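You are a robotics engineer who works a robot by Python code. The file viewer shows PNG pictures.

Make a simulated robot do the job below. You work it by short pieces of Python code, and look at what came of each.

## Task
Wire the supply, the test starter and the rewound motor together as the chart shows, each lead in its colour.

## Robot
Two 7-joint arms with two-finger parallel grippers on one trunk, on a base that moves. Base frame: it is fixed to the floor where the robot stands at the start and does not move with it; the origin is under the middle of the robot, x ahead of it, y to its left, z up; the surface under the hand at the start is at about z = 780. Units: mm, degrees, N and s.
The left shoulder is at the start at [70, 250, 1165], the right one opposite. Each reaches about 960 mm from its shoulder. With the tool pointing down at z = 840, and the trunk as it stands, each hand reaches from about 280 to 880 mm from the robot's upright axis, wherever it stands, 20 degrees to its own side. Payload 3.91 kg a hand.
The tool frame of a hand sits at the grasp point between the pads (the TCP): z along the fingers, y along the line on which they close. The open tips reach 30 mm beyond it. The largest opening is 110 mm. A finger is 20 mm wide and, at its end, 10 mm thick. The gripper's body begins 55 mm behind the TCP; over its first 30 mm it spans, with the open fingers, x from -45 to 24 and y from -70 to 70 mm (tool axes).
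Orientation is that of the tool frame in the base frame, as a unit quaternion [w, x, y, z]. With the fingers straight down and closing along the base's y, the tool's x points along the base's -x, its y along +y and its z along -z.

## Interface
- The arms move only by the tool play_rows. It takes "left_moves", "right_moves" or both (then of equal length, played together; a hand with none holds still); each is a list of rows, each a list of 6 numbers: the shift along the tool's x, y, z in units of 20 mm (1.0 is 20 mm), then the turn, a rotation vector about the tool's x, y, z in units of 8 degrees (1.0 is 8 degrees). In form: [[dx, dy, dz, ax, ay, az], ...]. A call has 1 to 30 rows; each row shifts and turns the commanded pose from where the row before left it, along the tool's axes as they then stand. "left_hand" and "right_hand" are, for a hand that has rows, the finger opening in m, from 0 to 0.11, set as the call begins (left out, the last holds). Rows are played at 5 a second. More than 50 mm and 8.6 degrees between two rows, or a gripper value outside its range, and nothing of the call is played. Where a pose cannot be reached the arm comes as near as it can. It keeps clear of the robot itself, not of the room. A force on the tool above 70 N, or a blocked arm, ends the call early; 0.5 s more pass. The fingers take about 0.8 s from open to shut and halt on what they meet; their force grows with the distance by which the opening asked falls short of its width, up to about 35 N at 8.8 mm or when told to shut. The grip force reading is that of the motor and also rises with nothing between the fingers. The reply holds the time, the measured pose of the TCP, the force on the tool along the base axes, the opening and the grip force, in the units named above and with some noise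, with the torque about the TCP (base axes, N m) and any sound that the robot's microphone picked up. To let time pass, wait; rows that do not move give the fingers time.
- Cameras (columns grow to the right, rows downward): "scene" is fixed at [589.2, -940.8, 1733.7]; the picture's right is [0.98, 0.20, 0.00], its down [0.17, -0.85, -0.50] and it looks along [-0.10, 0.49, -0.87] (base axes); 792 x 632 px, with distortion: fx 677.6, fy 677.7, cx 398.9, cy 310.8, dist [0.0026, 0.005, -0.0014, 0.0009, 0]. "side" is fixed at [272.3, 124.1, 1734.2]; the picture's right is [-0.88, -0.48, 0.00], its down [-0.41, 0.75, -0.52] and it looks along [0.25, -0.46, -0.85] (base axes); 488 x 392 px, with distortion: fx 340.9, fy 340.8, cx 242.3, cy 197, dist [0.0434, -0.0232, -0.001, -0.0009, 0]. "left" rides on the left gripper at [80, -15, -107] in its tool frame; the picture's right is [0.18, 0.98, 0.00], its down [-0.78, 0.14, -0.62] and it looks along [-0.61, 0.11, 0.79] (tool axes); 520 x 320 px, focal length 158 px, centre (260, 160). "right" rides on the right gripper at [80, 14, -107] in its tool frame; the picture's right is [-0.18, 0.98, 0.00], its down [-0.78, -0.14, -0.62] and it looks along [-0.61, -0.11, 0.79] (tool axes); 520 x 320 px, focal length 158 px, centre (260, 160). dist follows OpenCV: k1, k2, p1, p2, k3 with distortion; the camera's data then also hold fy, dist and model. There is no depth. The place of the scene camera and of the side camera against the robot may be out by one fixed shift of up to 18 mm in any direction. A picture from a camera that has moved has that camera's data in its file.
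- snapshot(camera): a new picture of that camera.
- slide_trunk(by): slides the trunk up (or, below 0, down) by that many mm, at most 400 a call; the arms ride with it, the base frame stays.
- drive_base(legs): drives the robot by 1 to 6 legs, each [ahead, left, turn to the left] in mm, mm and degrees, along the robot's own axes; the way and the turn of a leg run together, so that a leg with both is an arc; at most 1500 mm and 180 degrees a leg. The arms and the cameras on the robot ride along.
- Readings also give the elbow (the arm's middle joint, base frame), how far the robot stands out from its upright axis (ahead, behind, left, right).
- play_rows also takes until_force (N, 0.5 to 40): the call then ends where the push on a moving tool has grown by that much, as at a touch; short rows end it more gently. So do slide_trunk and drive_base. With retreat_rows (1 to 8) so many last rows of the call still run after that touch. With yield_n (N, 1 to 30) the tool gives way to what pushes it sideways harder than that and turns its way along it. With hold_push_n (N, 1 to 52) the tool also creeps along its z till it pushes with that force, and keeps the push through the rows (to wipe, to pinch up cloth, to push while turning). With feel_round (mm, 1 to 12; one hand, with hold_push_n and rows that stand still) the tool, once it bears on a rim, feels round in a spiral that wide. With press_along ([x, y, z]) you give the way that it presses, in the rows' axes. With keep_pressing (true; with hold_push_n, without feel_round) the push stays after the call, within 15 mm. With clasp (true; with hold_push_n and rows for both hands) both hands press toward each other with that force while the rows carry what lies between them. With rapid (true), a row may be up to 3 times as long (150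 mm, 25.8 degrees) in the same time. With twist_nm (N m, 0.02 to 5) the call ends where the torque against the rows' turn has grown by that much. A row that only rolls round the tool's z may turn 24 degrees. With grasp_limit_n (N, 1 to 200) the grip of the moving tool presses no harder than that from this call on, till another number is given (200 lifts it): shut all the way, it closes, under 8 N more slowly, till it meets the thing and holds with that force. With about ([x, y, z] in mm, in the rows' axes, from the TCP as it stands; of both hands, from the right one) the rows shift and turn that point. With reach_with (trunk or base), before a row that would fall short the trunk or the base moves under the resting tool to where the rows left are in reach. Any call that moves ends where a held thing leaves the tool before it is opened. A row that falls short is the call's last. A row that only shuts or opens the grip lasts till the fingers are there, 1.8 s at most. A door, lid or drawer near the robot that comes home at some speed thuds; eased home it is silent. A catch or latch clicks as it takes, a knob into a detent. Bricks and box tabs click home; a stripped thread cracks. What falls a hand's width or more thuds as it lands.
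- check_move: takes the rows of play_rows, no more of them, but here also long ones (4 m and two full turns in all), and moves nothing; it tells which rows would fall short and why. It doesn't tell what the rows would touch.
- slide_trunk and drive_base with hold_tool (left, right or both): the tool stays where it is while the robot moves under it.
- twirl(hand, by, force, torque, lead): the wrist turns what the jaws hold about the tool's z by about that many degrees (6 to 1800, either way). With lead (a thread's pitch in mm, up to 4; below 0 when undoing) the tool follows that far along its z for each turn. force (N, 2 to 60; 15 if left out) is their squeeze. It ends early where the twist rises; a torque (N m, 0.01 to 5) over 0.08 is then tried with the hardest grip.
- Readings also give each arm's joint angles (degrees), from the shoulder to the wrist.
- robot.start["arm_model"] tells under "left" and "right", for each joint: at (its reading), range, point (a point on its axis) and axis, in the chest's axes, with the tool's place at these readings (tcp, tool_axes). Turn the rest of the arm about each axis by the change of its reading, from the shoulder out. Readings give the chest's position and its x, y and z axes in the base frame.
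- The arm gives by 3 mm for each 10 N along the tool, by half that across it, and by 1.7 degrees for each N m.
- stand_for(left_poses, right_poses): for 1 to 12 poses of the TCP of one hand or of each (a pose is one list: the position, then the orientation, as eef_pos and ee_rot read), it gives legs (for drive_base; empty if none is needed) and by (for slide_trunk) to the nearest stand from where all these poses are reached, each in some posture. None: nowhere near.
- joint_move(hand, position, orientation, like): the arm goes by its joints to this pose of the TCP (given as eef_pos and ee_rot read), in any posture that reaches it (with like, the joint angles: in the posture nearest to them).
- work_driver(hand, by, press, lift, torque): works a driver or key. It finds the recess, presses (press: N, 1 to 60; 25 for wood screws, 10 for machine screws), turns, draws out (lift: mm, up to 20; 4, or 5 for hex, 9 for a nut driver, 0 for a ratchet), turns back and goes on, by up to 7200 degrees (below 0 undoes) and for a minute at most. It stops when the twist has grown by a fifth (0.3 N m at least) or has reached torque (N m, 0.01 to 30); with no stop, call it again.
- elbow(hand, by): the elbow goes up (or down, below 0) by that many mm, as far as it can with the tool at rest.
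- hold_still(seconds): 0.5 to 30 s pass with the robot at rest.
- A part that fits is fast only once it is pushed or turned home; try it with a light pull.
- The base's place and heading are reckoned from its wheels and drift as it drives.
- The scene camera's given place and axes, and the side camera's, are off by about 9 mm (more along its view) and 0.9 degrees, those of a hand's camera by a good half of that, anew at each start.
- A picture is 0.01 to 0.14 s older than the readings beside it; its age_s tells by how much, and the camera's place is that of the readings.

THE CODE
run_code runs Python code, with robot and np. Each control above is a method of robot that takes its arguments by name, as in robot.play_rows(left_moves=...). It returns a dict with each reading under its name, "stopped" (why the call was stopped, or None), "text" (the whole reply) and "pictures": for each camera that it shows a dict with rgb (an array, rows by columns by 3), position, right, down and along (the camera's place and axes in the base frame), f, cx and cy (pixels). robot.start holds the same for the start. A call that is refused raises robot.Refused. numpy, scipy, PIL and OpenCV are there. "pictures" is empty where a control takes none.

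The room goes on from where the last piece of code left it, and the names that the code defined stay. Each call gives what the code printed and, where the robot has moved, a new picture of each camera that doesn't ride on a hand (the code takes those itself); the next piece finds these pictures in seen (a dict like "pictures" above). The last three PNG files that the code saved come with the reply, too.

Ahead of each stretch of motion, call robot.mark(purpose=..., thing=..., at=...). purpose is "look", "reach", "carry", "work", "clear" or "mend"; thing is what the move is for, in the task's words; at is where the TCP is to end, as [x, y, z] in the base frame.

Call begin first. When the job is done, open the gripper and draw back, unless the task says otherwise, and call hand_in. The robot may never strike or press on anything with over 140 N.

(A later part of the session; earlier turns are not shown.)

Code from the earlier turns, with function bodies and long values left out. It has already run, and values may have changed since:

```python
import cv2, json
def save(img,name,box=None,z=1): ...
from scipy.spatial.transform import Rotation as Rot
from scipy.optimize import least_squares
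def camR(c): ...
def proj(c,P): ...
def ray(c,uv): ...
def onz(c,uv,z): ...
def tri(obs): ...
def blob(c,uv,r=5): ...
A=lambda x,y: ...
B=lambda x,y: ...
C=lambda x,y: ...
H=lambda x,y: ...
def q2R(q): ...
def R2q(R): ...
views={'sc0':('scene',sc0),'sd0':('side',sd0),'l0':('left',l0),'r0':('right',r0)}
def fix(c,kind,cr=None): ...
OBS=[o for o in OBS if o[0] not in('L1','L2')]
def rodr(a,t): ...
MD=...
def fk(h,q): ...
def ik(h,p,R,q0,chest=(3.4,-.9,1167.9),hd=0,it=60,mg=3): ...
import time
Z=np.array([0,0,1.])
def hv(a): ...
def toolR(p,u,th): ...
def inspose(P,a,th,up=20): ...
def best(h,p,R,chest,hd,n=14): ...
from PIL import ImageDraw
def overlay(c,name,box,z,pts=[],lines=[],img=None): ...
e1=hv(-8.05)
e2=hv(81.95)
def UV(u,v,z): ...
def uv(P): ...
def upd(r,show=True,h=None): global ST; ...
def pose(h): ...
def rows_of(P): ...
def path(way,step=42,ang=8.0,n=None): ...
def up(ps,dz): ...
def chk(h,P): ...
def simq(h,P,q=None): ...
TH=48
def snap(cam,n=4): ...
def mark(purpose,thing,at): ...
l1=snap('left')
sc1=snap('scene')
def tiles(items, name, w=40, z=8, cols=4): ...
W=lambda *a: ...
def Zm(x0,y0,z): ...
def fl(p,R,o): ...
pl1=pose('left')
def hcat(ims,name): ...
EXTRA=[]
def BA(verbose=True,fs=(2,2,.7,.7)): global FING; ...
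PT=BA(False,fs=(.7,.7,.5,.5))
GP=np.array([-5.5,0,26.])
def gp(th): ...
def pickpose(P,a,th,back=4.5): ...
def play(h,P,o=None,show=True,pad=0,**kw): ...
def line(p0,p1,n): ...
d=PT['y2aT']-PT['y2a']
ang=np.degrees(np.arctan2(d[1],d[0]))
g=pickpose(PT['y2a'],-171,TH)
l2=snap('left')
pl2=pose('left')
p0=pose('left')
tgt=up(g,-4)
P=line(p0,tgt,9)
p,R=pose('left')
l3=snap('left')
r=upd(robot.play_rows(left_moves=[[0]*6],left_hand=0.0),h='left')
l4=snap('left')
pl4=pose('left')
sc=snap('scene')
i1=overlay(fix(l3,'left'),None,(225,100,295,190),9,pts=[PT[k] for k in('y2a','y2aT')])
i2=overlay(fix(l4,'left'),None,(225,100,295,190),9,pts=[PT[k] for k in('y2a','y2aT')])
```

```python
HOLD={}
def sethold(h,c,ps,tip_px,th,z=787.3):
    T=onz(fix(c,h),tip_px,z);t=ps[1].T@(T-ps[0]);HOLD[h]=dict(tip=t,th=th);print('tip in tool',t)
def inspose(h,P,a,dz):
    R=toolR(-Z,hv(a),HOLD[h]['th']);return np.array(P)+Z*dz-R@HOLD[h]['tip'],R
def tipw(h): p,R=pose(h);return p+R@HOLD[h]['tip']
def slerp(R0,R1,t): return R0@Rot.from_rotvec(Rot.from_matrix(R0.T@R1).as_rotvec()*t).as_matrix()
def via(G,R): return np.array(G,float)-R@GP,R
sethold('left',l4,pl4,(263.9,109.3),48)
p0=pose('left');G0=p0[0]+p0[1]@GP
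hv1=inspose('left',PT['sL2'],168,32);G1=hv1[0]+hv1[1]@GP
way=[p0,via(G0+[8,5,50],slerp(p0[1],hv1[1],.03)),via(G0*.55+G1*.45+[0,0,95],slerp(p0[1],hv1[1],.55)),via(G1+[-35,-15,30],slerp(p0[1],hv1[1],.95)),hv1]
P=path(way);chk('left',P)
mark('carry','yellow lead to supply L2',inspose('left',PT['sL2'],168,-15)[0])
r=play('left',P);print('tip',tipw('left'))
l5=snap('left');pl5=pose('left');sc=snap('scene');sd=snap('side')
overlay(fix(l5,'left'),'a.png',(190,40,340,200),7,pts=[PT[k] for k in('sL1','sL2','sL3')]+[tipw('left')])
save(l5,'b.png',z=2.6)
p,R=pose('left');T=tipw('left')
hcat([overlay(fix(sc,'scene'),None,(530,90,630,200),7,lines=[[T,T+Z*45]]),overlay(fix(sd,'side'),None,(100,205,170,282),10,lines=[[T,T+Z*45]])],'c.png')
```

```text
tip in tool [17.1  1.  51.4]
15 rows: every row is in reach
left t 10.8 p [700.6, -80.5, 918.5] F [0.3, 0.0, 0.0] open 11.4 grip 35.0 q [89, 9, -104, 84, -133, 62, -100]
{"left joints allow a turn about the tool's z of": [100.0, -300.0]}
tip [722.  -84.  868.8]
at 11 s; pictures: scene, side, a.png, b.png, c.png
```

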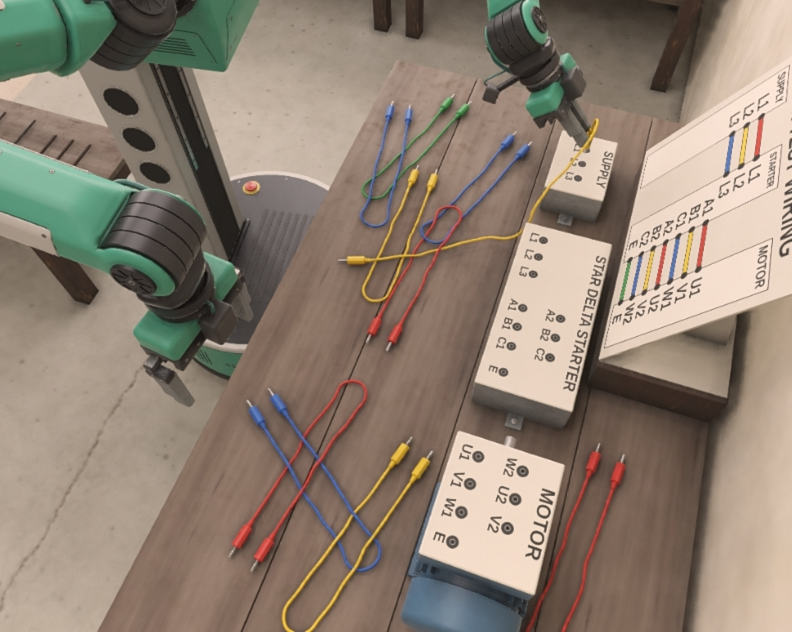

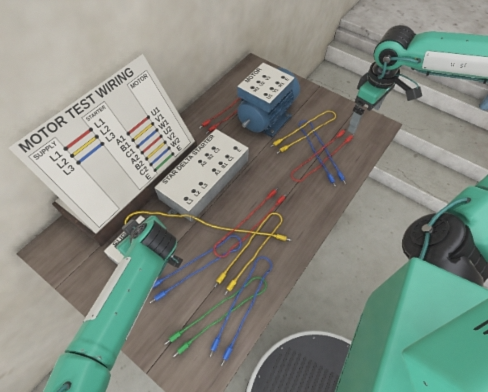

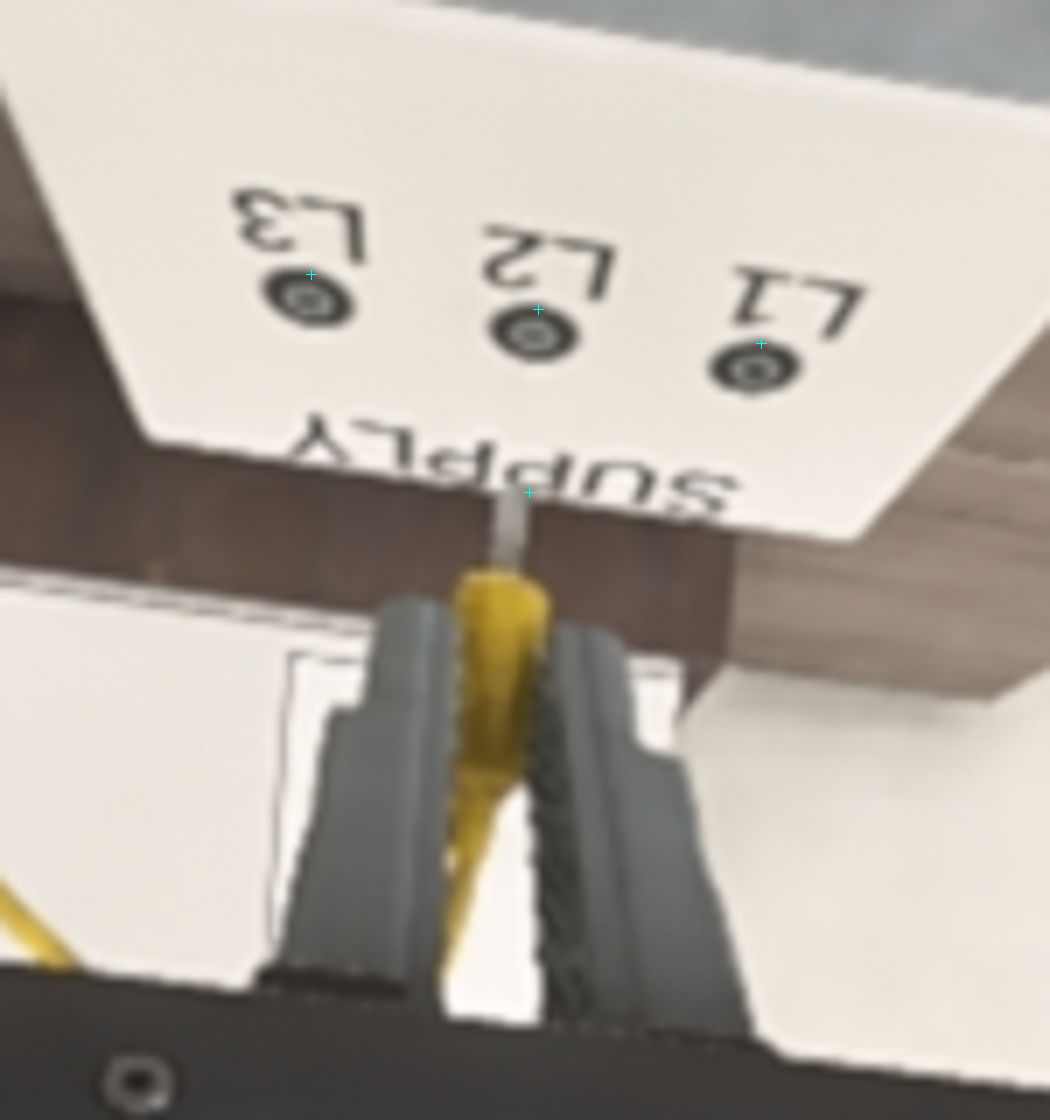

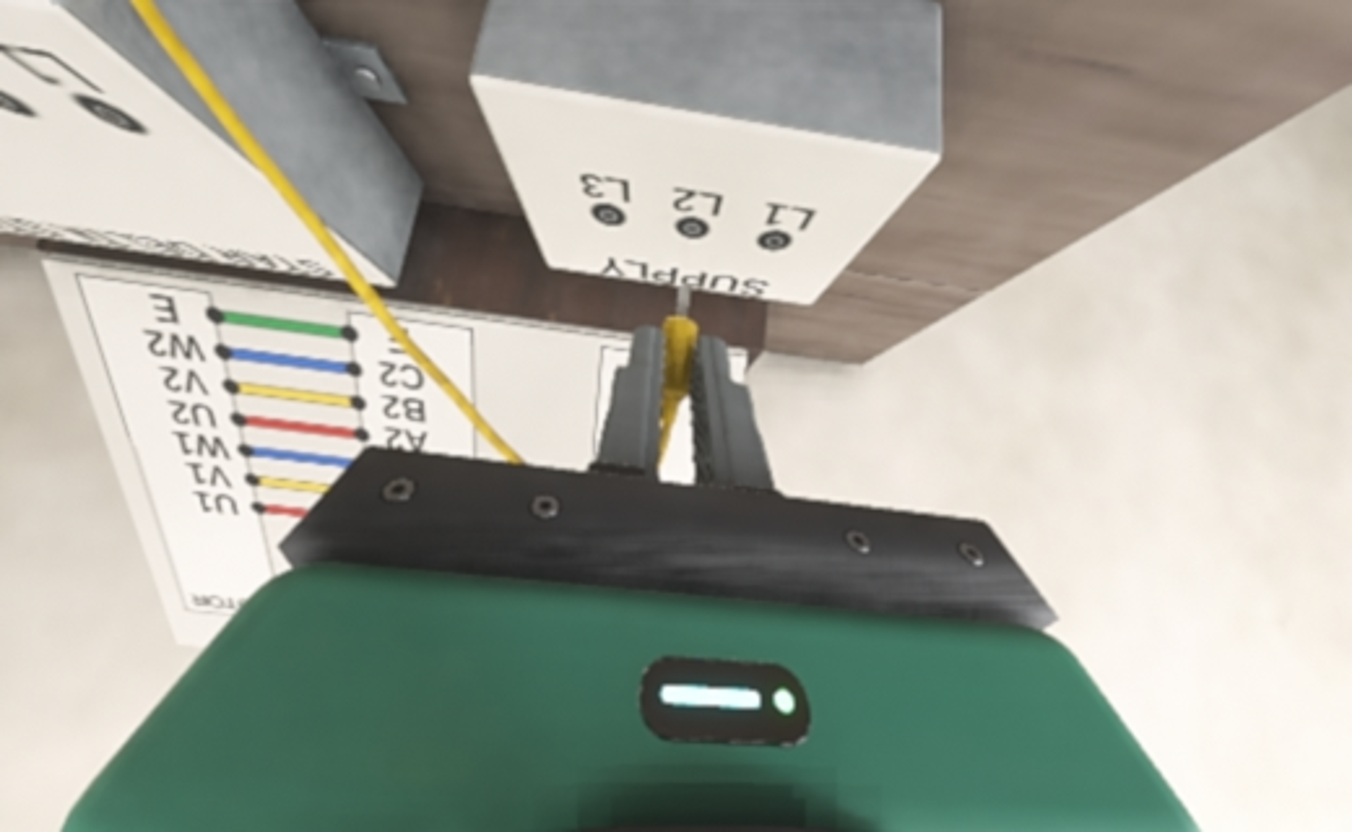

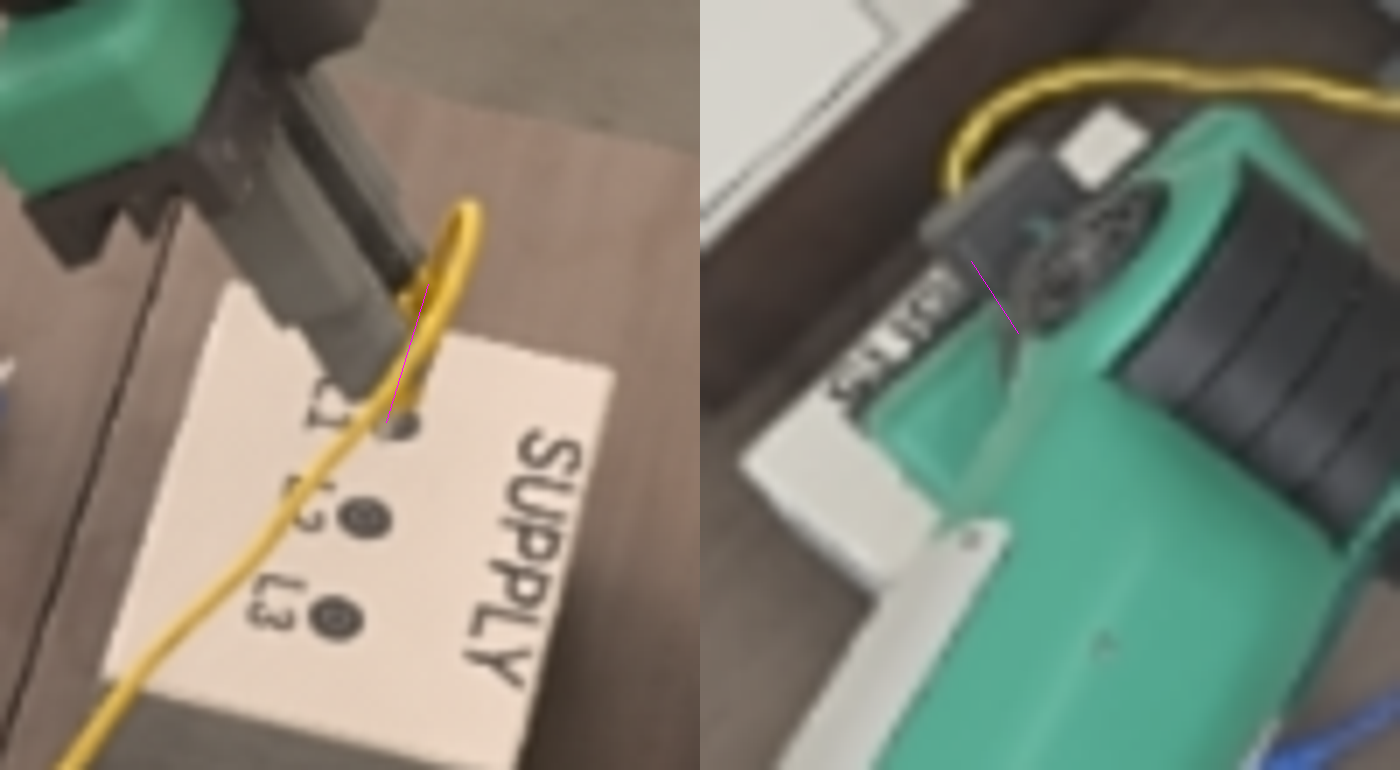

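```python
from scipy.ndimage import map_coordinates, gaussian_filter
def sockpix(c,P,search=7):
    """centre of the dark ring near the predicted place, by matching a ring in the panel's plane"""
    g=c['rgb'].astype(float).mean(2);t=np.linspace(0,2*np.pi,36,endpoint=False);cir=np.c_[np.cos(t),np.sin(t),0*t]
    u0=proj(c,P)[0];di=proj(c,P+cir*5.3)-u0;do=proj(c,P+cir*7.8)-u0
    def smp(u): return map_coordinates(g,[u[:,1],u[:,0]],order=1,mode='nearest')
    def sc(d): return (smp(u0+d+do)-smp(u0+d+di)).mean()
    cand=[np.array([x,y]) for x in np.arange(-search,search+.1,.5) for y in np.arange(-search,search+.1,.5)]
    d=max(cand,key=sc);u=u0+d
    # refine: edge of the ring along rays
    for it in range(3):
        rr=np.linspace(4.6,8.4,39);E=[]
        Q=onz(c,u,P[2])
        for v in cir:
            s=smp(proj(c,Q+rr[:,None]*v));lo,hi=s[:14].min(),s[-14:].max()
            k=np.argmax((s>(lo+hi)/2)&(np.arange(39)>=np.argmin(s[:14])))
            E.append((v[0],v[1],rr[k],hi-lo))
        E=np.array(E);m=E[:,3]>.6*np.median(E[:,3])
        f=least_squares(lambda x:E[m,0]*x[0]+E[m,1]*x[1]+x[2]-E[m,2],[0,0,6.5],loss='soft_l1',f_scale=.2)
        u=proj(c,Q+[f.x[0],f.x[1],0])[0]
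    return u,sc(u-u0),f.x[2],np.std(f.fun)
def addview(name,h,c,keys,s=.25):
    views[name]=(h,c);cf=fix(c,h)
    for k in keys:
        u,q,rad,sd_=sockpix(cf,PT[k]);print(k,u,'shift',u-proj(cf,PT[k])[0],'contrast %.0f r %.1f sd %.2f'%(q,rad,sd_))
        if q>30 and sd_<.6: OBS.append((k,name,u,s))
addview('l5','left',l5,['sL1','sL2','sL3','L1'])
views['l2']=('left',l2);z9=Zm(200,100,9)
OBS.append(('y2a','l2',z9(524,369),.4))
EXTRA[:]=[('y2a',2,787.6,.6)]
PT=BA(fs=(1,1,.7,.7))
for k in('sL1','sL2','sL3','L1','L2','y2a','y2b'):print(k,PT[k],end='; ')
hcat([overlay(fix(l4,'left'),None,(245,100,280,160),14),overlay(fix(l5,'left'),None,(245,100,280,160),14)],'a.png')
```

```text
sL1 [297.3  92.1] shift [-0.9  3.6] contrast 114 r 6.8 sd 0.07
sL2 [265.8  87.3] shift [-0.6  3.5] contrast 119 r 6.8 sd 0.09
sL3 [233.6  82.2] shift [-0.4  3.5] contrast 119 r 6.8 sd 0.05
L1 [42.3 43.8] shift [1.3 4.6] contrast 103 r 6.8 sd 0.10
scene [-5.21, 8.31, 9.95, -0.61, 0.6, -0.64]
side [1.48, 1.3, 12.56, 0.09, -0.22, -0.09]
left [-1.81, 3.62, 5.19, 0.12, -0.51, -0.18]
right [-3.51, 0.72, 11.0, -0.03, 0.38, -0.64]
finger [ 1.6 -0.6 -0.6  0.9] cost 47.3 sc0:0.29/1.1 sd0:0.19/0.7 l0:0.39/1.5 r0:0.44/0.9 l1:0.18/0.4 r1:0.29/0.7 sd1:0.07/0.1 l5:0.03/0.1 l2:0.08/0.1 fing:0.44/1.2
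sL1 [728.3 -52.5 841. ]; sL2 [723.4 -86.2 841. ]; sL3 [ 718.5 -119.9  840.9]; L1 [ 671.6 -268.5  850.1]; L2 [ 666.7 -302.1  850.1]; y2a [ 361.1 -283.2  787.6]; y2b [ 369.8 -318.1  787.8];
at 11 s; pictures: a.png
```

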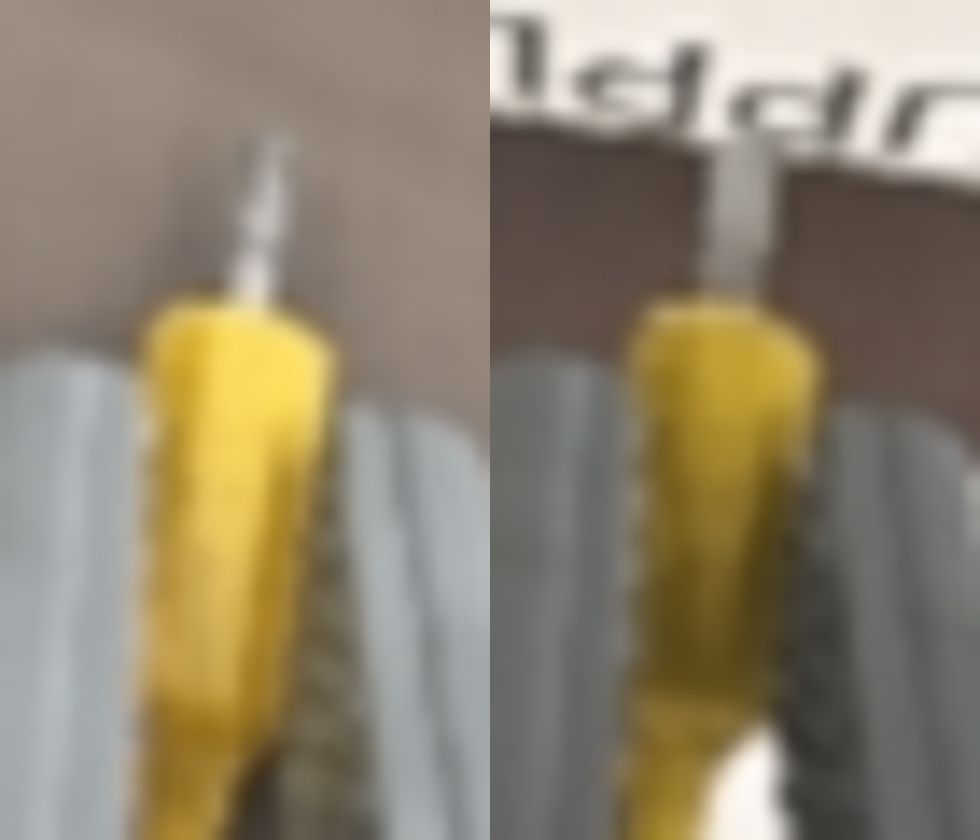

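```python
sethold('left',l4,pl4,(262.7,109.1),48,z=787.6)
a3=inspose('left',PT['sL2'],168,4)
r=play('left',path([pose('left'),a3],step=18));print('tip',tipw('left'),'socket',PT['sL2'])
l6=snap('left');sc=snap('scene');T=tipw('left')
hcat([overlay(fix(l6,'left'),None,(215,80,315,170),8,pts=[PT[k] for k in('sL1','sL2','sL3')]+[T]),overlay(fix(sc,'scene'),None,(565,130,605,185),13,lines=[[T,T+Z*45]],pts=[PT['sL2']])],'a.png')
```

```text
tip in tool [17.8 -0.2 51.8]
left t 12.8 p [703.2, -82.4, 895.3] F [-0.4, -0.3, -0.1] open 11.4 grip 34.9 q [87, 8, -105, 83, -135, 60, -99]
{"left joints allow a turn about the tool's z of": [100.0, -300.0]}
tip [724.1 -87.  844.9] socket [723.4 -86.2 841. ]
at 13 s; pictures: scene, side, a.png
```

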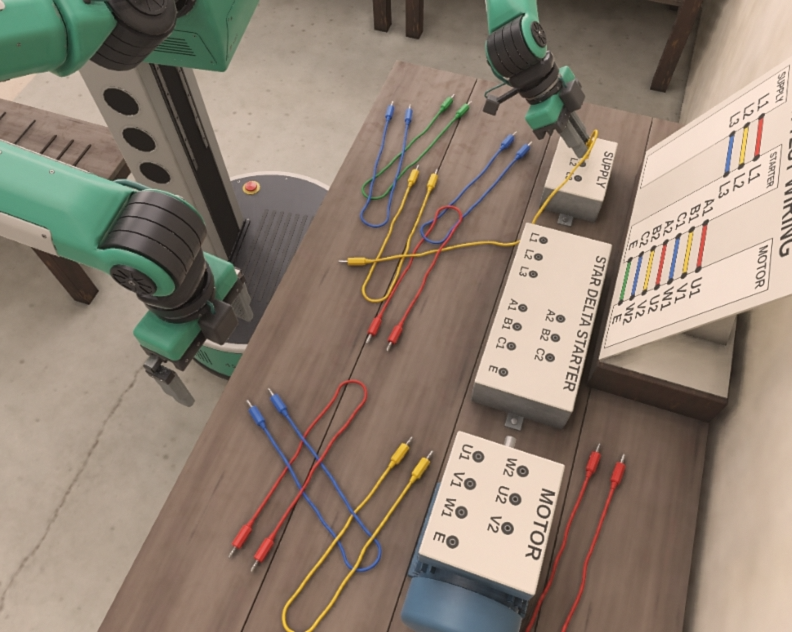

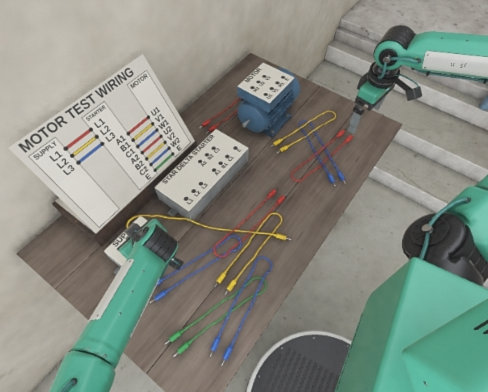

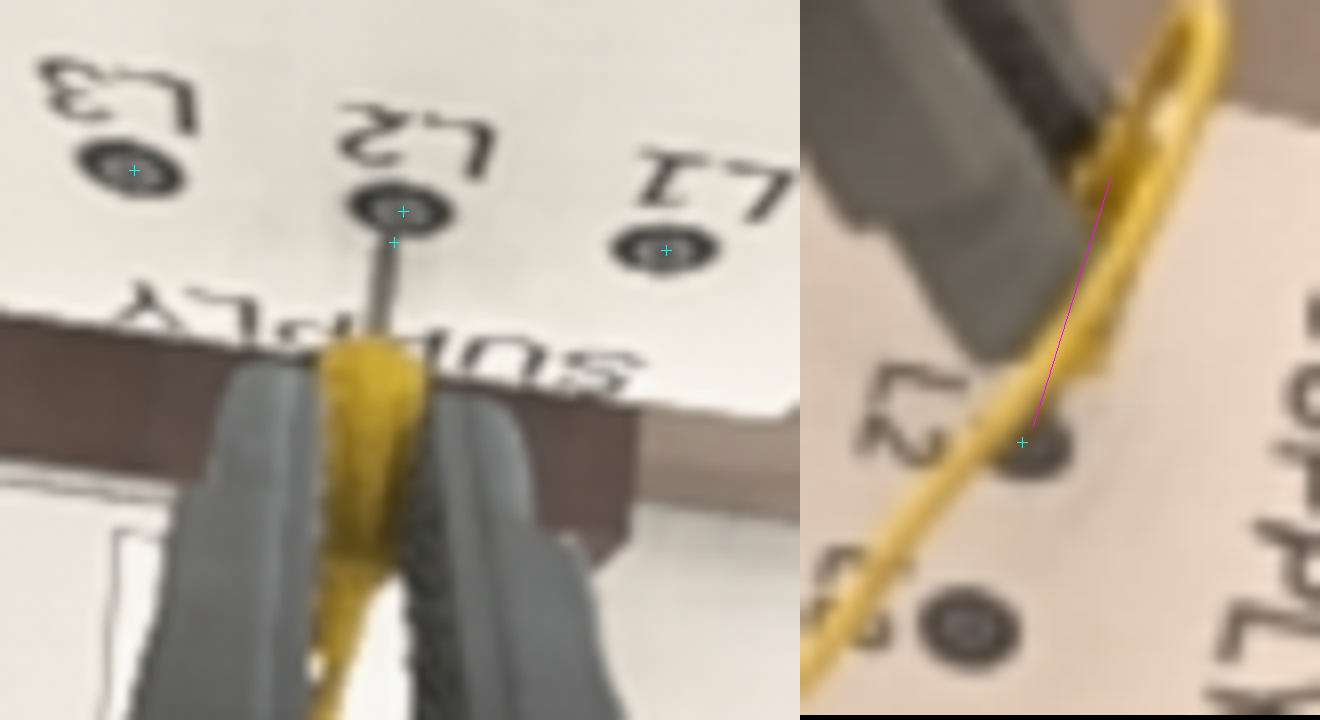

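```python
def feed(h,S_,dz_to,force,step=2.0,first=None,**kw):
    p,R=pose(h);T=tipw(h);P=[(p,R)];z=T[2]
    d=np.r_[S_[:2]-T[:2],0] if first is None else np.array(first,float)
    n=max(1,int(np.ceil((z-(S_[2]+dz_to))/step)))
    for i in range(1,n+1): P.append((p+d+Z*(S_[2]+dz_to-z)*i/n,R))
    r=play(h,P,until_force=force,**kw);print('tip-socket',tipw(h)-S_);return r
mark('work','push yellow plug into supply L2',inspose('left',PT['sL2'],168,-15)[0])
r=feed('left',PT['sL2'],-13,5,step=1.5)
l7=snap('left');sc=snap('scene');T=tipw('left')
hcat([overlay(fix(l7,'left'),None,(215,80,315,170),8,pts=[PT[k] for k in('sL1','sL2','sL3')]+[T]),overlay(fix(sc,'scene'),None,(565,130,605,185),13,lines=[[T,T+Z*45]],pts=[PT['sL2']])],'a.png')
```

```text
left t 15.7 p [702.1, -82.2, 881.7] F [0.2, 0.4, -1.1] open 11.4 grip 35.1 q [86, 8, -106, 82, -136, 60, -98]
STOPPED: stopped in row 12 (left hand): the force on the tool changed by as much as was asked; the commanded pose now lies on the row's line, as far along as the tool got
{"left joints allow a turn about the tool's z of": [100.0, -300.0], 'stopped in row 12 (left hand)': "the force on the tool changed by as much as was asked; the commanded pose now lies on the row's line, as far along as the tool got"}
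tip-socket [-0.4 -0.6 -9.7]
at 16 s; pictures: scene, side, a.png
```

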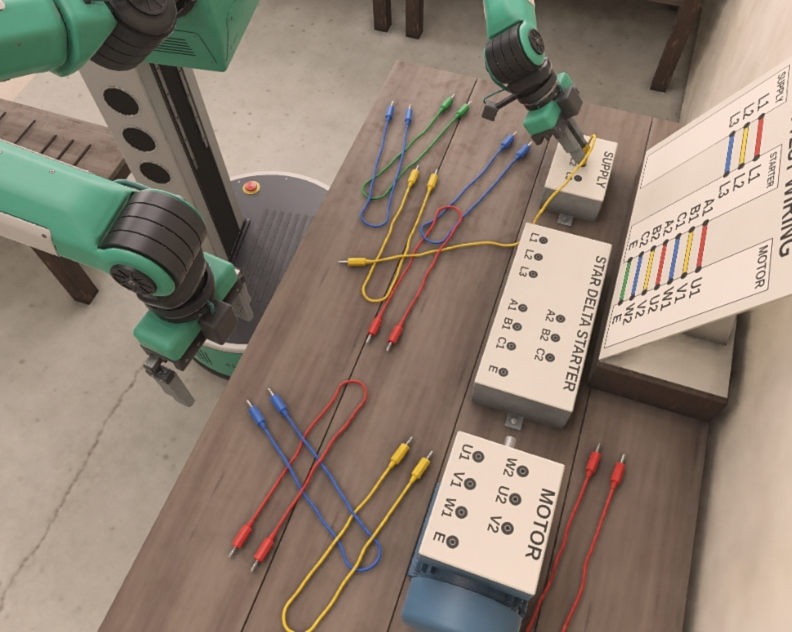

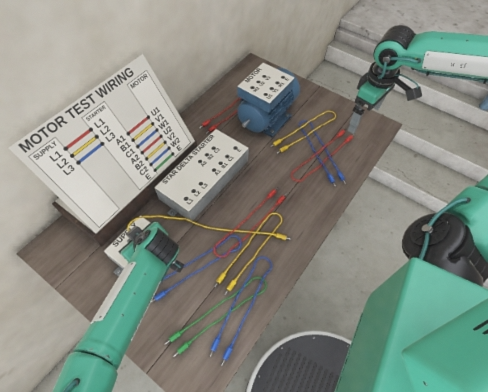

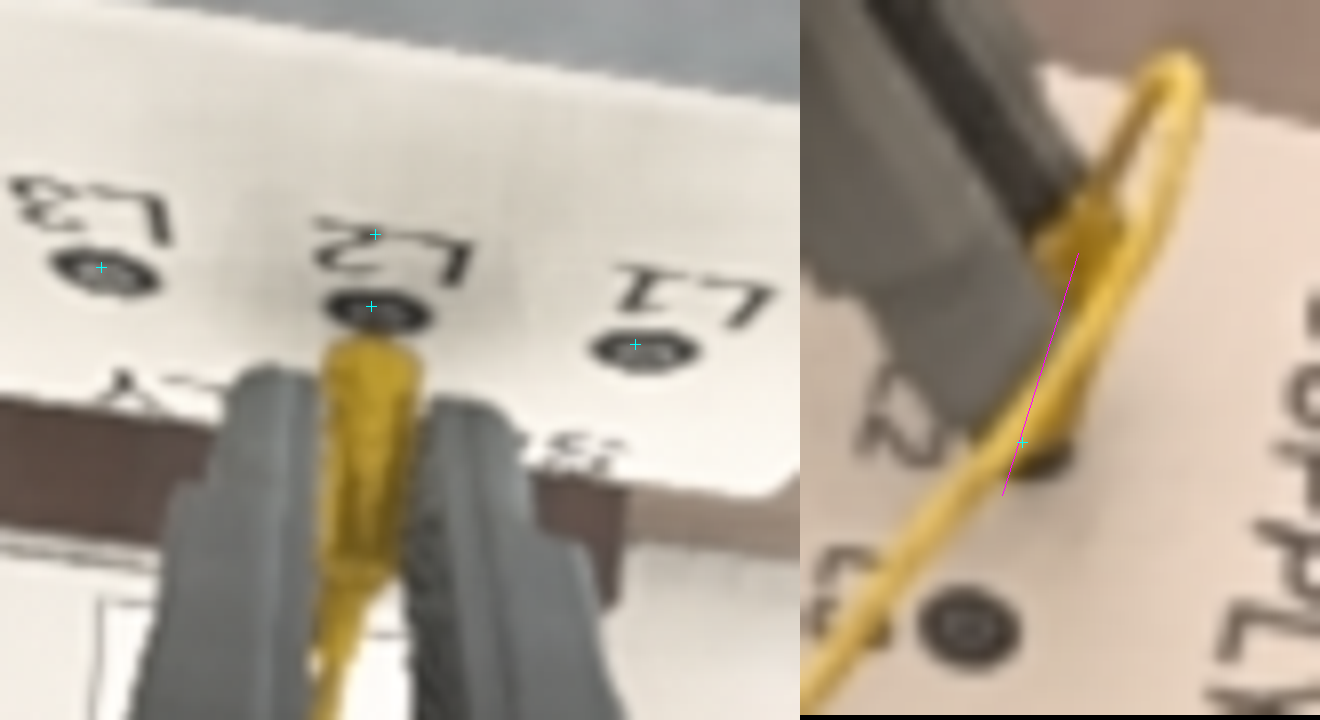

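```python
r=feed('left',PT['sL2'],-24,20,step=1.5,first=[0,0,0]);print(r['text'][-400:])
l8=snap('left');sc=snap('scene');T=tipw('left')
hcat([overlay(fix(l8,'left'),None,(215,80,315,170),8,pts=[PT[k] for k in('sL1','sL2','sL3')]+[T]),overlay(fix(sc,'scene'),None,(565,130,605,185),13,lines=[[T,T+Z*45]],pts=[PT['sL2']])],'a.png')
```

```text
left t 18.0 p [702.2, -80.7, 875.5] F [-3.7, 3.3, 14.4] open 11.4 grip 35.2 q [85, 8, -106, 82, -137, 59, -98]
{"left joints allow a turn about the tool's z of": [100.0, -300.0], 'heard': 'snap'}
tip-socket [  0.    0.8 -15.7]
41.5, 123.8, -52.1, 113.2, -69.1, 76.1, -169.5]
right_elbow: [-58.1, -590.9, 1327.4]
left joints allow a turn about the tool's z of: [100.0, -300.0]
trunk travel left (down, up): [-599.0, 341.0]
robot x, y, heading: [0.1, -0.3, -0.2]
stands out: [732.0, 290.0, 357.0, 710.0]
chest position: [1.1, -1.6, 1167.6]
chest axes: [[1.0, 0.0, -0.0008], [0.0, 1.0, 0.0016], [0.0008, -0.0016, 1.0]]
heard: snap
at 18 s; pictures: scene, side, a.png
```

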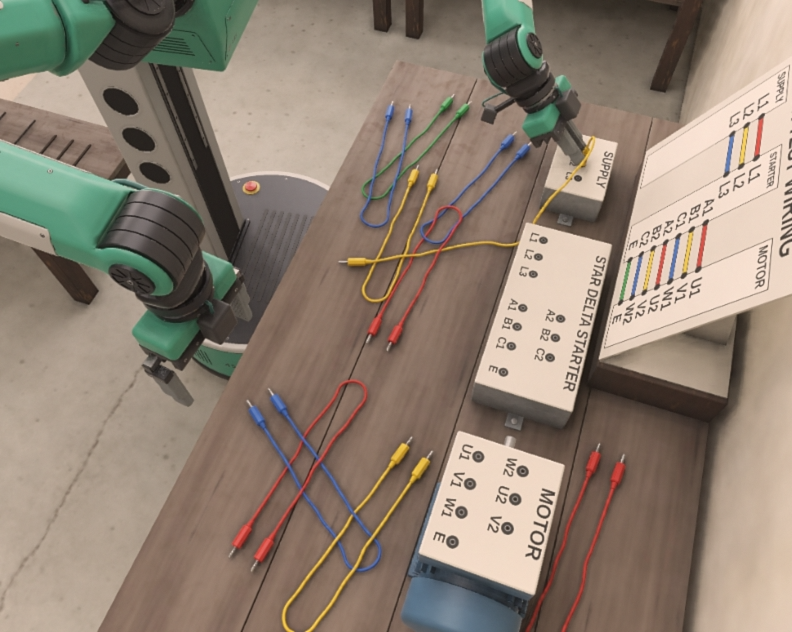

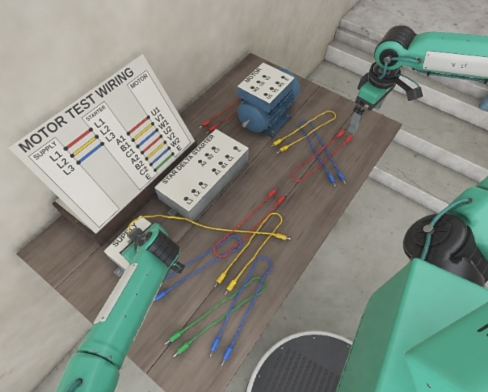

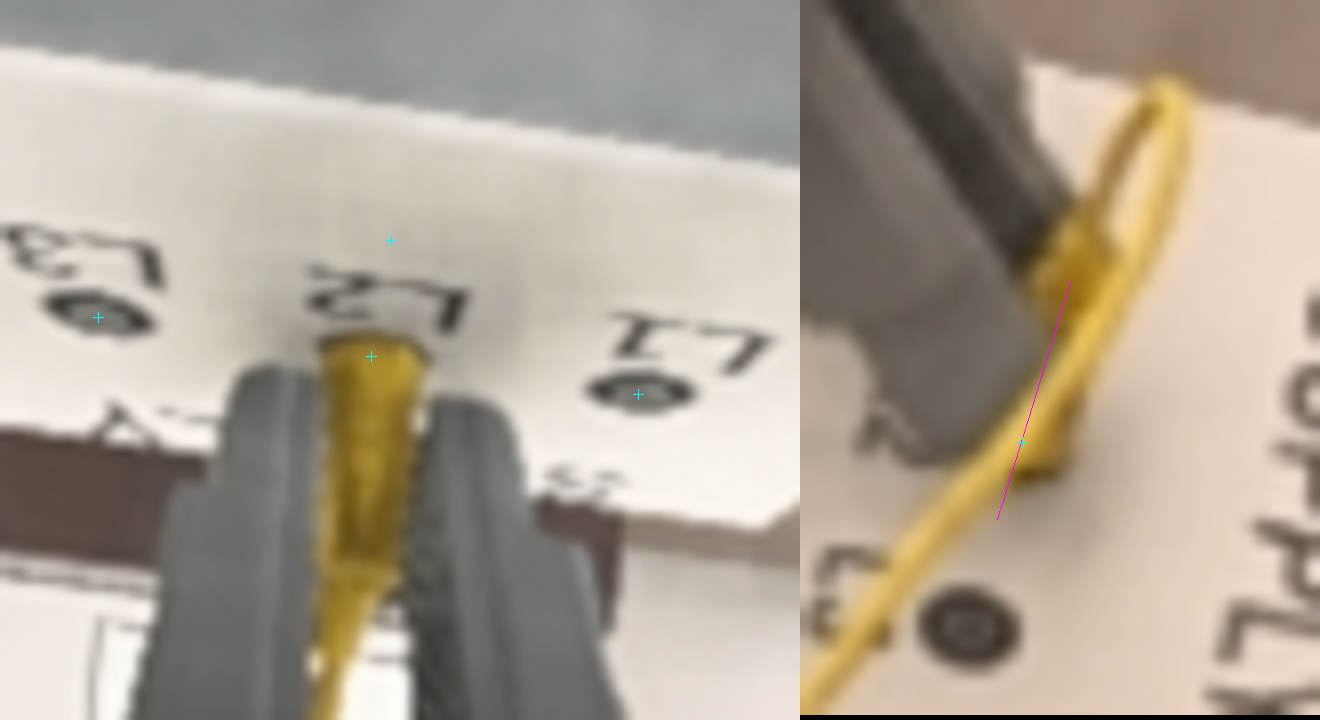

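```python
p0=pose('left')
r=play('left',line(p0,up(p0,10),2),pad=2);print('tip-socket',tipw('left')-PT['sL2'])
```

```text
left t 18.9 p [702.7, -80.9, 875.8] F [-1.3, 2.2, -3.1] open 11.4 grip 35.1 q [85, 8, -106, 82, -136, 60, -98]
{'left_mean force': [-0.96, 2.28, -3.23], 'right_mean force': [-0.22, 0.12, 0.17], "left joints allow a turn about the tool's z of": [100.0, -300.0]}
tip-socket [ -0.1   0.8 -15.7]
at 19 s; pictures: scene, side
```

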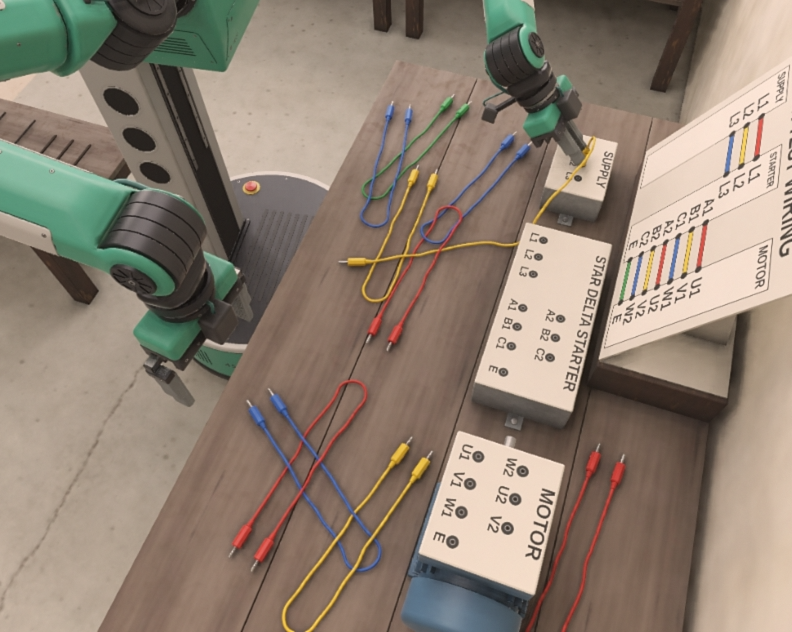

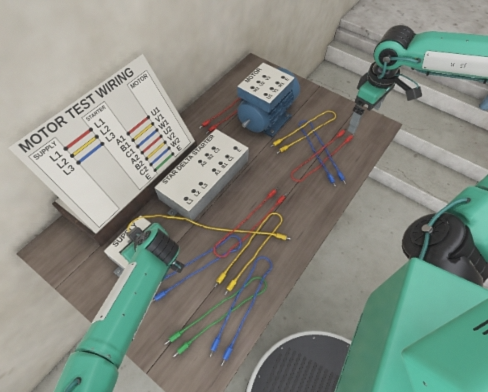

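```python
from scipy.optimize import minimize
ZP=787.6
def cmap(img,col):
    R,G,B=[img[...,i].astype(float) for i in range(3)];s=R+G+B+30
    v,lo,hi={'y':((np.minimum(R,G*1.15)-B)/s,.105,.24),'r':((R-G)/s,.075,.25),'b':((B-R)/s,-.03,.13),'g':((G-R)/s,-.015,.13)}[col]
    return np.clip((v-lo)/(hi-lo),0,1)
def plugparts(P,d):
    n=np.cross(Z,d);n/=np.linalg.norm(n);w=np.cross(d,n);t=np.radians(np.arange(8)*45+22.5)
    ring=lambda s,r:P+d*s+r*(np.cos(t)[:,None]*n+np.sin(t)[:,None]*w)
    return [np.r_[ring(14.3,7.1),ring(-14.3,7.1)],np.r_[ring(-14.3,4.6),ring(-25,3.2)],np.r_[ring(-25,2.3),ring(-34,2.3)]]
def render(c,parts,box,ss=6):
    x0,y0,x1,y1=box;im=np.zeros(((y1-y0)*ss,(x1-x0)*ss),np.uint8)
    for Q in parts:
        u=((proj(c,Q)-[x0,y0]+.5)*ss-.5);cv2.fillConvexPoly(im,np.round(cv2.convexHull(u.astype(np.float32))*16).astype(np.int32),255,cv2.LINE_8,4)
    return cv2.resize(im,(x1-x0,y1-y0),interpolation=cv2.INTER_AREA)/255.
def fingerparts(ps,o):
    p,R=ps;bx=lambda xs,ys,zs:np.array([p+R@[x,y,z] for x in xs for y in ys for z in zs])
    return [bx((-11,12),(s*(o/2-.3),s*(o/2+11.5)),(31,0)) for s in(1,-1)]+[bx((-11,13),(s*(o/2-.3),s*(o/2+19)),(9,-55)) for s in(1,-1)]+[bx((-25,27),(-62,62),(-46,-70))]
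def fitplug(c,kind,col,P0,a0,ps=None,o=None,z=None,search=8,da=15,zoom=None):
    z=z or ZP;cf=fix(c,kind);P0=np.r_[P0[:2],z]
    cr=proj(cf,np.array([P0+[x,y,0] for x in(-46-search/2,46+search/2) for y in(-46-search/2,46+search/2)]));Hh,Ww=c['rgb'].shape[:2]
    box=(max(0,int(cr[:,0].min())),max(0,int(cr[:,1].min())),min(Ww,int(cr[:,0].max())),min(Hh,int(cr[:,1].max())))
    m=cmap(c['rgb'],col)[box[1]:box[3],box[0]:box[2]];w=np.ones_like(m)
    if ps is not None: w=1-(render(cf,fingerparts(ps,o),box,2)>0)
    def cost(x,sg=.6):
        s=gaussian_filter(render(cf,plugparts(np.r_[x[:2],z],hv(x[2])),box),sg);return (w*(s*s-2*s*m)).sum()
    g=[-search,0,search] if search<=8 else np.arange(-search,search+1,6)
    x0=min([np.r_[P0[:2]+[dx,dy],a0+t] for dx in g for dy in g for t in(-da,0,da)],key=lambda x:cost(x,1.))
    for st in(3,1):
        x0=minimize(cost,x0,method='Nelder-Mead',options=dict(initial_simplex=np.r_[[x0],x0+np.diag([st,st,2.5*st])],xatol=.03,fatol=.01)).x
    P=np.r_[x0[:2],z];parts=plugparts(P,hv(x0[2]));s=render(cf,parts,box)
    q=(w*s*m).sum()/max(1,(w*s).sum())
    zz=zoom or max(3,int(600/max(box[2]-box[0],box[3]-box[1])))
    im=overlay(cf,None,box,zz,pts=[P+hv(x0[2])*30]);d=ImageDraw.Draw(im)
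    for Q in parts:
        u=(cv2.convexHull(proj(cf,Q).astype(np.float32))[:,0]-box[:2]+.5)*zz;d.polygon([tuple(a) for a in u],outline=(255,0,255))
    print(kind,col,'plug',P,'dir %.1f fill %.2f'%(x0[2],q));return P,x0[2],im
sc=snap('scene')
P_,a_,i1=fitplug(sc,'scene','y',PT['y2b'],-168)
_,_,i2=fitplug(l1,'left','y',PT['y2a'],-168,pl1,28.4)
_,_,i3=fitplug(l2,'left','y',PT['y2a'],-168,pl2,28.4)
_,_,i4=fitplug(sc1,'scene','y',PT['y2a'],-168)
hcat([i1,i2,i3],'a.png')
```

```text
scene y plug [ 376.2 -321.4  787.6] dir -169.7 fill 0.91
left y plug [ 361.7 -283.5  787.6] dir -172.5 fill 0.94
left y plug [ 362.9 -283.   787.6] dir -172.7 fill 0.95
scene y plug [ 362.4 -283.6  787.6] dir -173.0 fill 0.93
at 19 s; pictures: a.png
```

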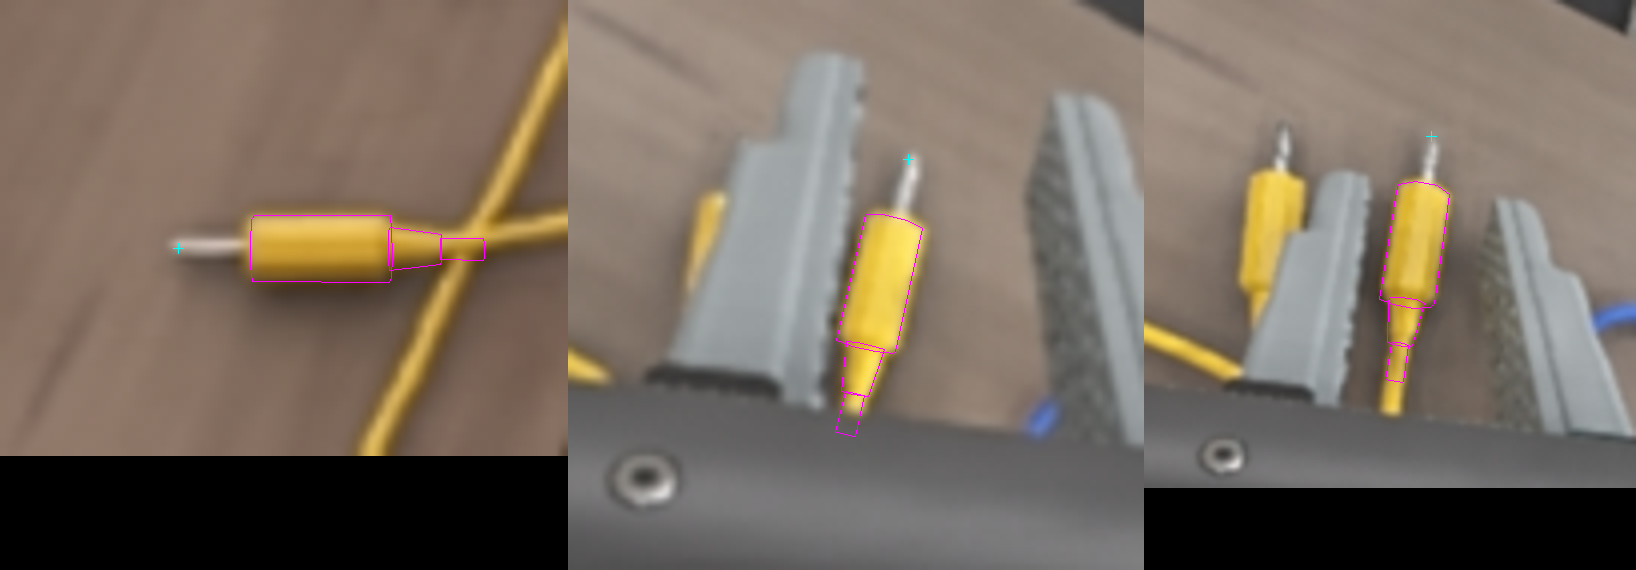

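```python
def gpt(ps): return ps[0]+ps[1]@GP
def leave_to(h,hov,back=45,top=None,mid=None):
    p0=pose(h);G0=gpt(p0);G1=gpt(hov);Gb=G0-p0[1][:,2]*back+Z*8
    top=top or max(Gb[2],G1[2])+40
    M=(Gb+G1)/2;M[2]=top
    if mid is not None:M=np.array(mid,float)
    return path([p0,via(Gb,p0[1]),via(M,slerp(p0[1],hov[1],.55)),hov])
def release(h,thing,o=26):
    mark('clear',thing,pose(h)[0]);return upd(robot.play_rows(**{h+'_moves':[[0]*6],h+'_hand':o/1000}),h=h)
g=pickpose([375.5,-321.4,ZP],-170,TH);hov=up(g,22)
P=leave_to('left',hov,top=950)
chk('left',(P+line(hov,g,1)[1:]))
for q,e,pts in simq('left',P+[g])[::3]: print(q,'%.3f'%e,pts[3])
```

```text
17 rows: left hand would fall short: row 14, 15, 16, 17 (row 14: joint 2 at its end (1 is at the shoulder); short by 10.0 mm and 1.0 degrees; no clear posture reaches the last pose from here; it does with the base 0.0 mm ahead and -100.0 to the left; it does with the tool turned by [-10.0, -2.0, 11.0] degrees about the base axes; with reach_with the robot looks for a place from which the rows are in reach)
[  85.4    7.5 -106.1   81.3 -135.3   59.5  -98.7] 0.000 [ 468.1  281.5 1126.7]
[  90.8    9.7 -102.4   93.2 -127.8   69.1  -96. ] 0.000 [ 468.2  296.6 1165.9]
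[  91.4    1.9  -94.1   84.3 -102.1   79.3 -101.1] 0.000 [ 470.8  241.2 1172.9]
[  88.3   -7.6  -87.8   70.2  -84.    89.  -102.1] 0.000 [ 463.9  175.1 1153.3]
[ 78.9 -17.5 -86.   57.6 -73.2  92.5 -99.2] 0.000 [ 439.1  109.  1093.9]
[ 65.1 -20.  -84.6  47.9 -72.7  90.4 -95.7] 0.207 [ 424.    92.8 1058.9]
at 19 s; pictures: scene, side
```

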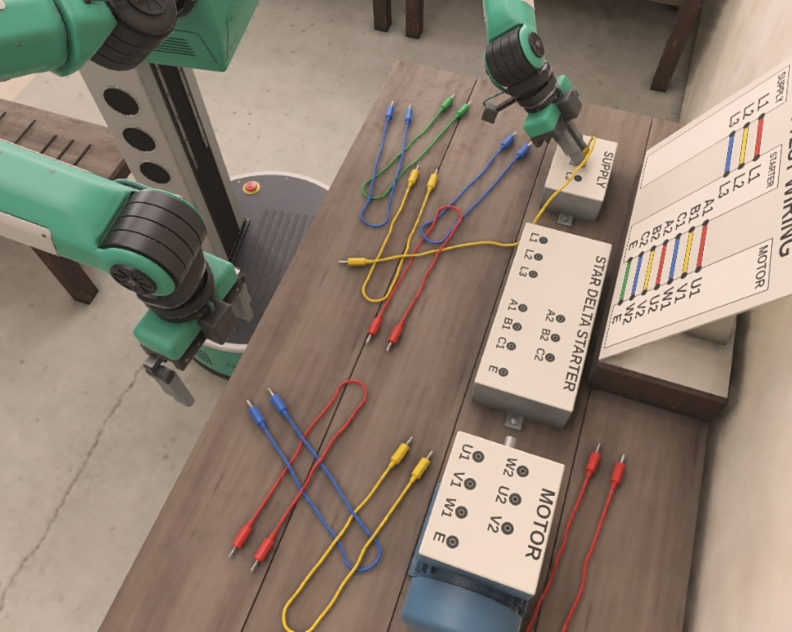

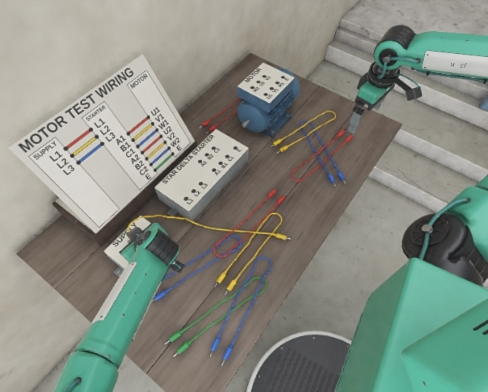

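```python
HOLD['right']=dict(HOLD['left'])
def nul(h,p,R,chest,hd,q0=None,ns=None):
    """all postures along the elbow's circle, with j6>0; returns margin, q, points"""
    out=[];rg=MD[h]['rg']
    seeds=[[70,20,-90,95,-90,70,-100],[40,70,-50,110,-80,70,-100],[95,10,-120,100,-100,70,-100],[80,60,-100,110,-110,80,-150],[80,20,-100,100,-100,80,150]]
    for s in seeds:
        q,e,pts=ik(h,p,R,s,chest,hd,it=40,mg=9)
        if e<2e-3 and q[5]>8 and pts[3,2]>930: out.append((np.minimum(q-rg[:,0],rg[:,1]-q).min(),q,pts))
    return max(out,key=lambda t:t[0]) if out else None
tasks={'y2b':('left',pickpose(PT['y2b'],-170,48)),'r1b':('left',pickpose(PT['r1b'],-101,48)),'r1a':('left',pickpose(PT['r1a'],-101,48)),'L2':('left',inspose('left',PT['L2'],165,0)),'sL1':('left',inspose('left',PT['sL1'],165,0)),
'b1a':('right',pickpose(PT['b1a'],90,48)),'b1b':('right',pickpose(PT['b1b'],94,48)),'ga':('right',pickpose(PT['ga'],71,48)),'b2b':('right',pickpose(PT['b2b'],64,48)),'y1a':('right',pickpose(PT['y1a'],83,48)),
'r2a':('right',pickpose(PT['r2a'],-103,42)),'b3a':('right',pickpose(PT['b3a'],136,48)),'r3b':('right',pickpose(PT['r3b'],76,20)),
'sL3':('right',inspose('right',PT['sL3'],195,0)),'L3':('right',inspose('right',PT['L3'],195,0)),'E':('right',inspose('right',PT['E'],180,0)),'U1':('right',inspose('right',PT['U1'],175,0)),'mE':('right',inspose('right',PT['mE'],180,0)),'A1':('right',inspose('right',PT['A1'],175,0))}
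t0=time.time()
for bx,by,hd,dz in[(0,-110,0,0),(50,-130,0,0),(80,-110,0,0),(80,-150,0,0),(40,-180,0,0),(80,-110,-8,0),(40,-180,8,0),(80,-130,0,-80),(80,-130,0,60)]:
    bad=[k for k,(h,(p,R)) in tasks.items() if nul(h,p,R,np.array([bx+2,by,1168+dz]),hd) is None]
    print(bx,by,hd,dz,bad)
print(time.time()-t0)
```

```text
0 -110 0 0 ['r3b', 'mE']
50 -130 0 0 ['mE']
80 -110 0 0 ['ga', 'mE']
80 -150 0 0 ['ga', 'mE']
40 -180 0 0 []
80 -110 -8 0 ['mE']
40 -180 8 0 ['mE']
80 -130 0 -80 ['y1a', 'mE']
80 -130 0 60 ['ga', 'A1']
9.258262634277344
at 19 s; pictures: none, as the robot has not moved
```

```python
def boxd(Q,lo,hi):
    q=np.c_[Q@e1,Q@e2,Q[:,2]];return np.linalg.norm(np.maximum(0,np.maximum(np.array(lo)-q,q-np.array(hi))),axis=1).min()
um=uv(PT['U1']);print(um,uv(PT['A1']),uv(PT['sL2']))
MOT=([um[0]-33,um[1]-170,780],[um[0]+99,um[1]+26,um[2]])
def seg(a,b,n=25): return a+(b-a)*np.linspace(0,1,n)[:,None]
for k,(h,(p,R)) in tasks.items():
    o=nul(h,p,R,np.array([47,-175,1168]),0)
    if o is None: print(k,None);continue
    print(k,'%.0f'%o[0],o[1].round(),o[2][3].round(),'forearm-motor %.0f'%boxd(seg(o[2][3],o[2][5]),*MOT))
LP=[list(p)+R2q(R) for k,(h,(p,R)) in tasks.items() if h=='left'];RP=[list(p)+R2q(R) for k,(h,(p,R)) in tasks.items() if h=='right']
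for pp in (RP[:7]+RP[8:10],RP[5:]):
    print(robot.stand_for(right_poses=[[float(x) for x in q] for q in pp])['text'][:300])
print(robot.stand_for(left_poses=[[float(x) for x in q] for q in LP])['text'][:300])
```

```text
[ 702.6 -583.1  954.4] [ 701.8 -303.9  850. ] [728.3  15.9 841. ]
y2b 25 [ 61.   2. -91.  84. -70.  85. -91.] [466.  73. 974.] forearm-motor 360
r1b 26 [  59.    3.  -90.   89. -105.   42.  -22.] [458.  80. 961.] forearm-motor 368
r1a 28 [  57.    5.  -91.   95. -111.   43.  -15.] [451.  90. 950.] forearm-motor 386
L2 25 [  86.    5. -104.   96. -139.   70.  -90.] [ 513.   95. 1135.] forearm-motor 397
sL1 24 [  99.   34. -123.  106. -139.   46.  -94.] [ 454.  284. 1210.] forearm-motor 636
b1a 21 [  59.   12. -101.  115. -143.   43.   25.] [ 451. -485.  960.] forearm-motor 209
b1b 33 [  66.   12. -104.  110. -131.   34.   16.] [ 474. -486. 1004.] forearm-motor 200
ga 13 [  59.    6.  -96.  103. -151.   48.   40.] [ 455. -443.  958.] forearm-motor 240
b2b 30 [  58.   17.  -85.   93. -134.   41.   18.] [ 445. -520.  963.] forearm-motor 188
y1a 21 [  51.   37.  -88.  123. -131.   41.    5.] [ 373. -647.  959.] forearm-motor 209
r2a 19 [  61.   93. -102.  125. -139.   92.  149.] [ 108. -824. 1164.] forearm-motor 227
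b3a 34 [  19.   91.  -58.  109.  -60.   81. -132.] [ 127. -823. 1159.] forearm-motor 163
r3b 32 [ 76.  36. -92.  34. -67.  72. -84.] [ 440. -641. 1087.] forearm-motor 58
sL3 28 [  97.   11. -119.   95. -134.   54.  -86.] [ 508. -480. 1204.] forearm-motor 310
L3 20 [  82.   49. -101.  119. -144.   59. -107.] [ 388. -712. 1123.] forearm-motor 209
E 19 [  75.   70.  -94.  123. -145.   58. -109.] [ 263. -793. 1124.] forearm-motor 187
U1 25 [  86.   90.  -90.  119. -119.   54. -136.] [ 133. -823. 1165.] forearm-motor 224
mE 9 [  24.  103.  -38.  107.  -94.   33. -163.] [  96. -815. 1246.] forearm-motor 223
A1 17 [  84.   51. -104.  122. -147.   71.  -90.] [ 379. -722. 1136.] forearm-motor 217
legs: [[75.0, 0.0, 0.0]]
by: 0.0
legs: [[150.0, -225.0, 0.0]]
by: 0.0
legs: [[75.0, -75.0, 0.0]]
by: -100.0
at 19 s; pictures: scene, side
```

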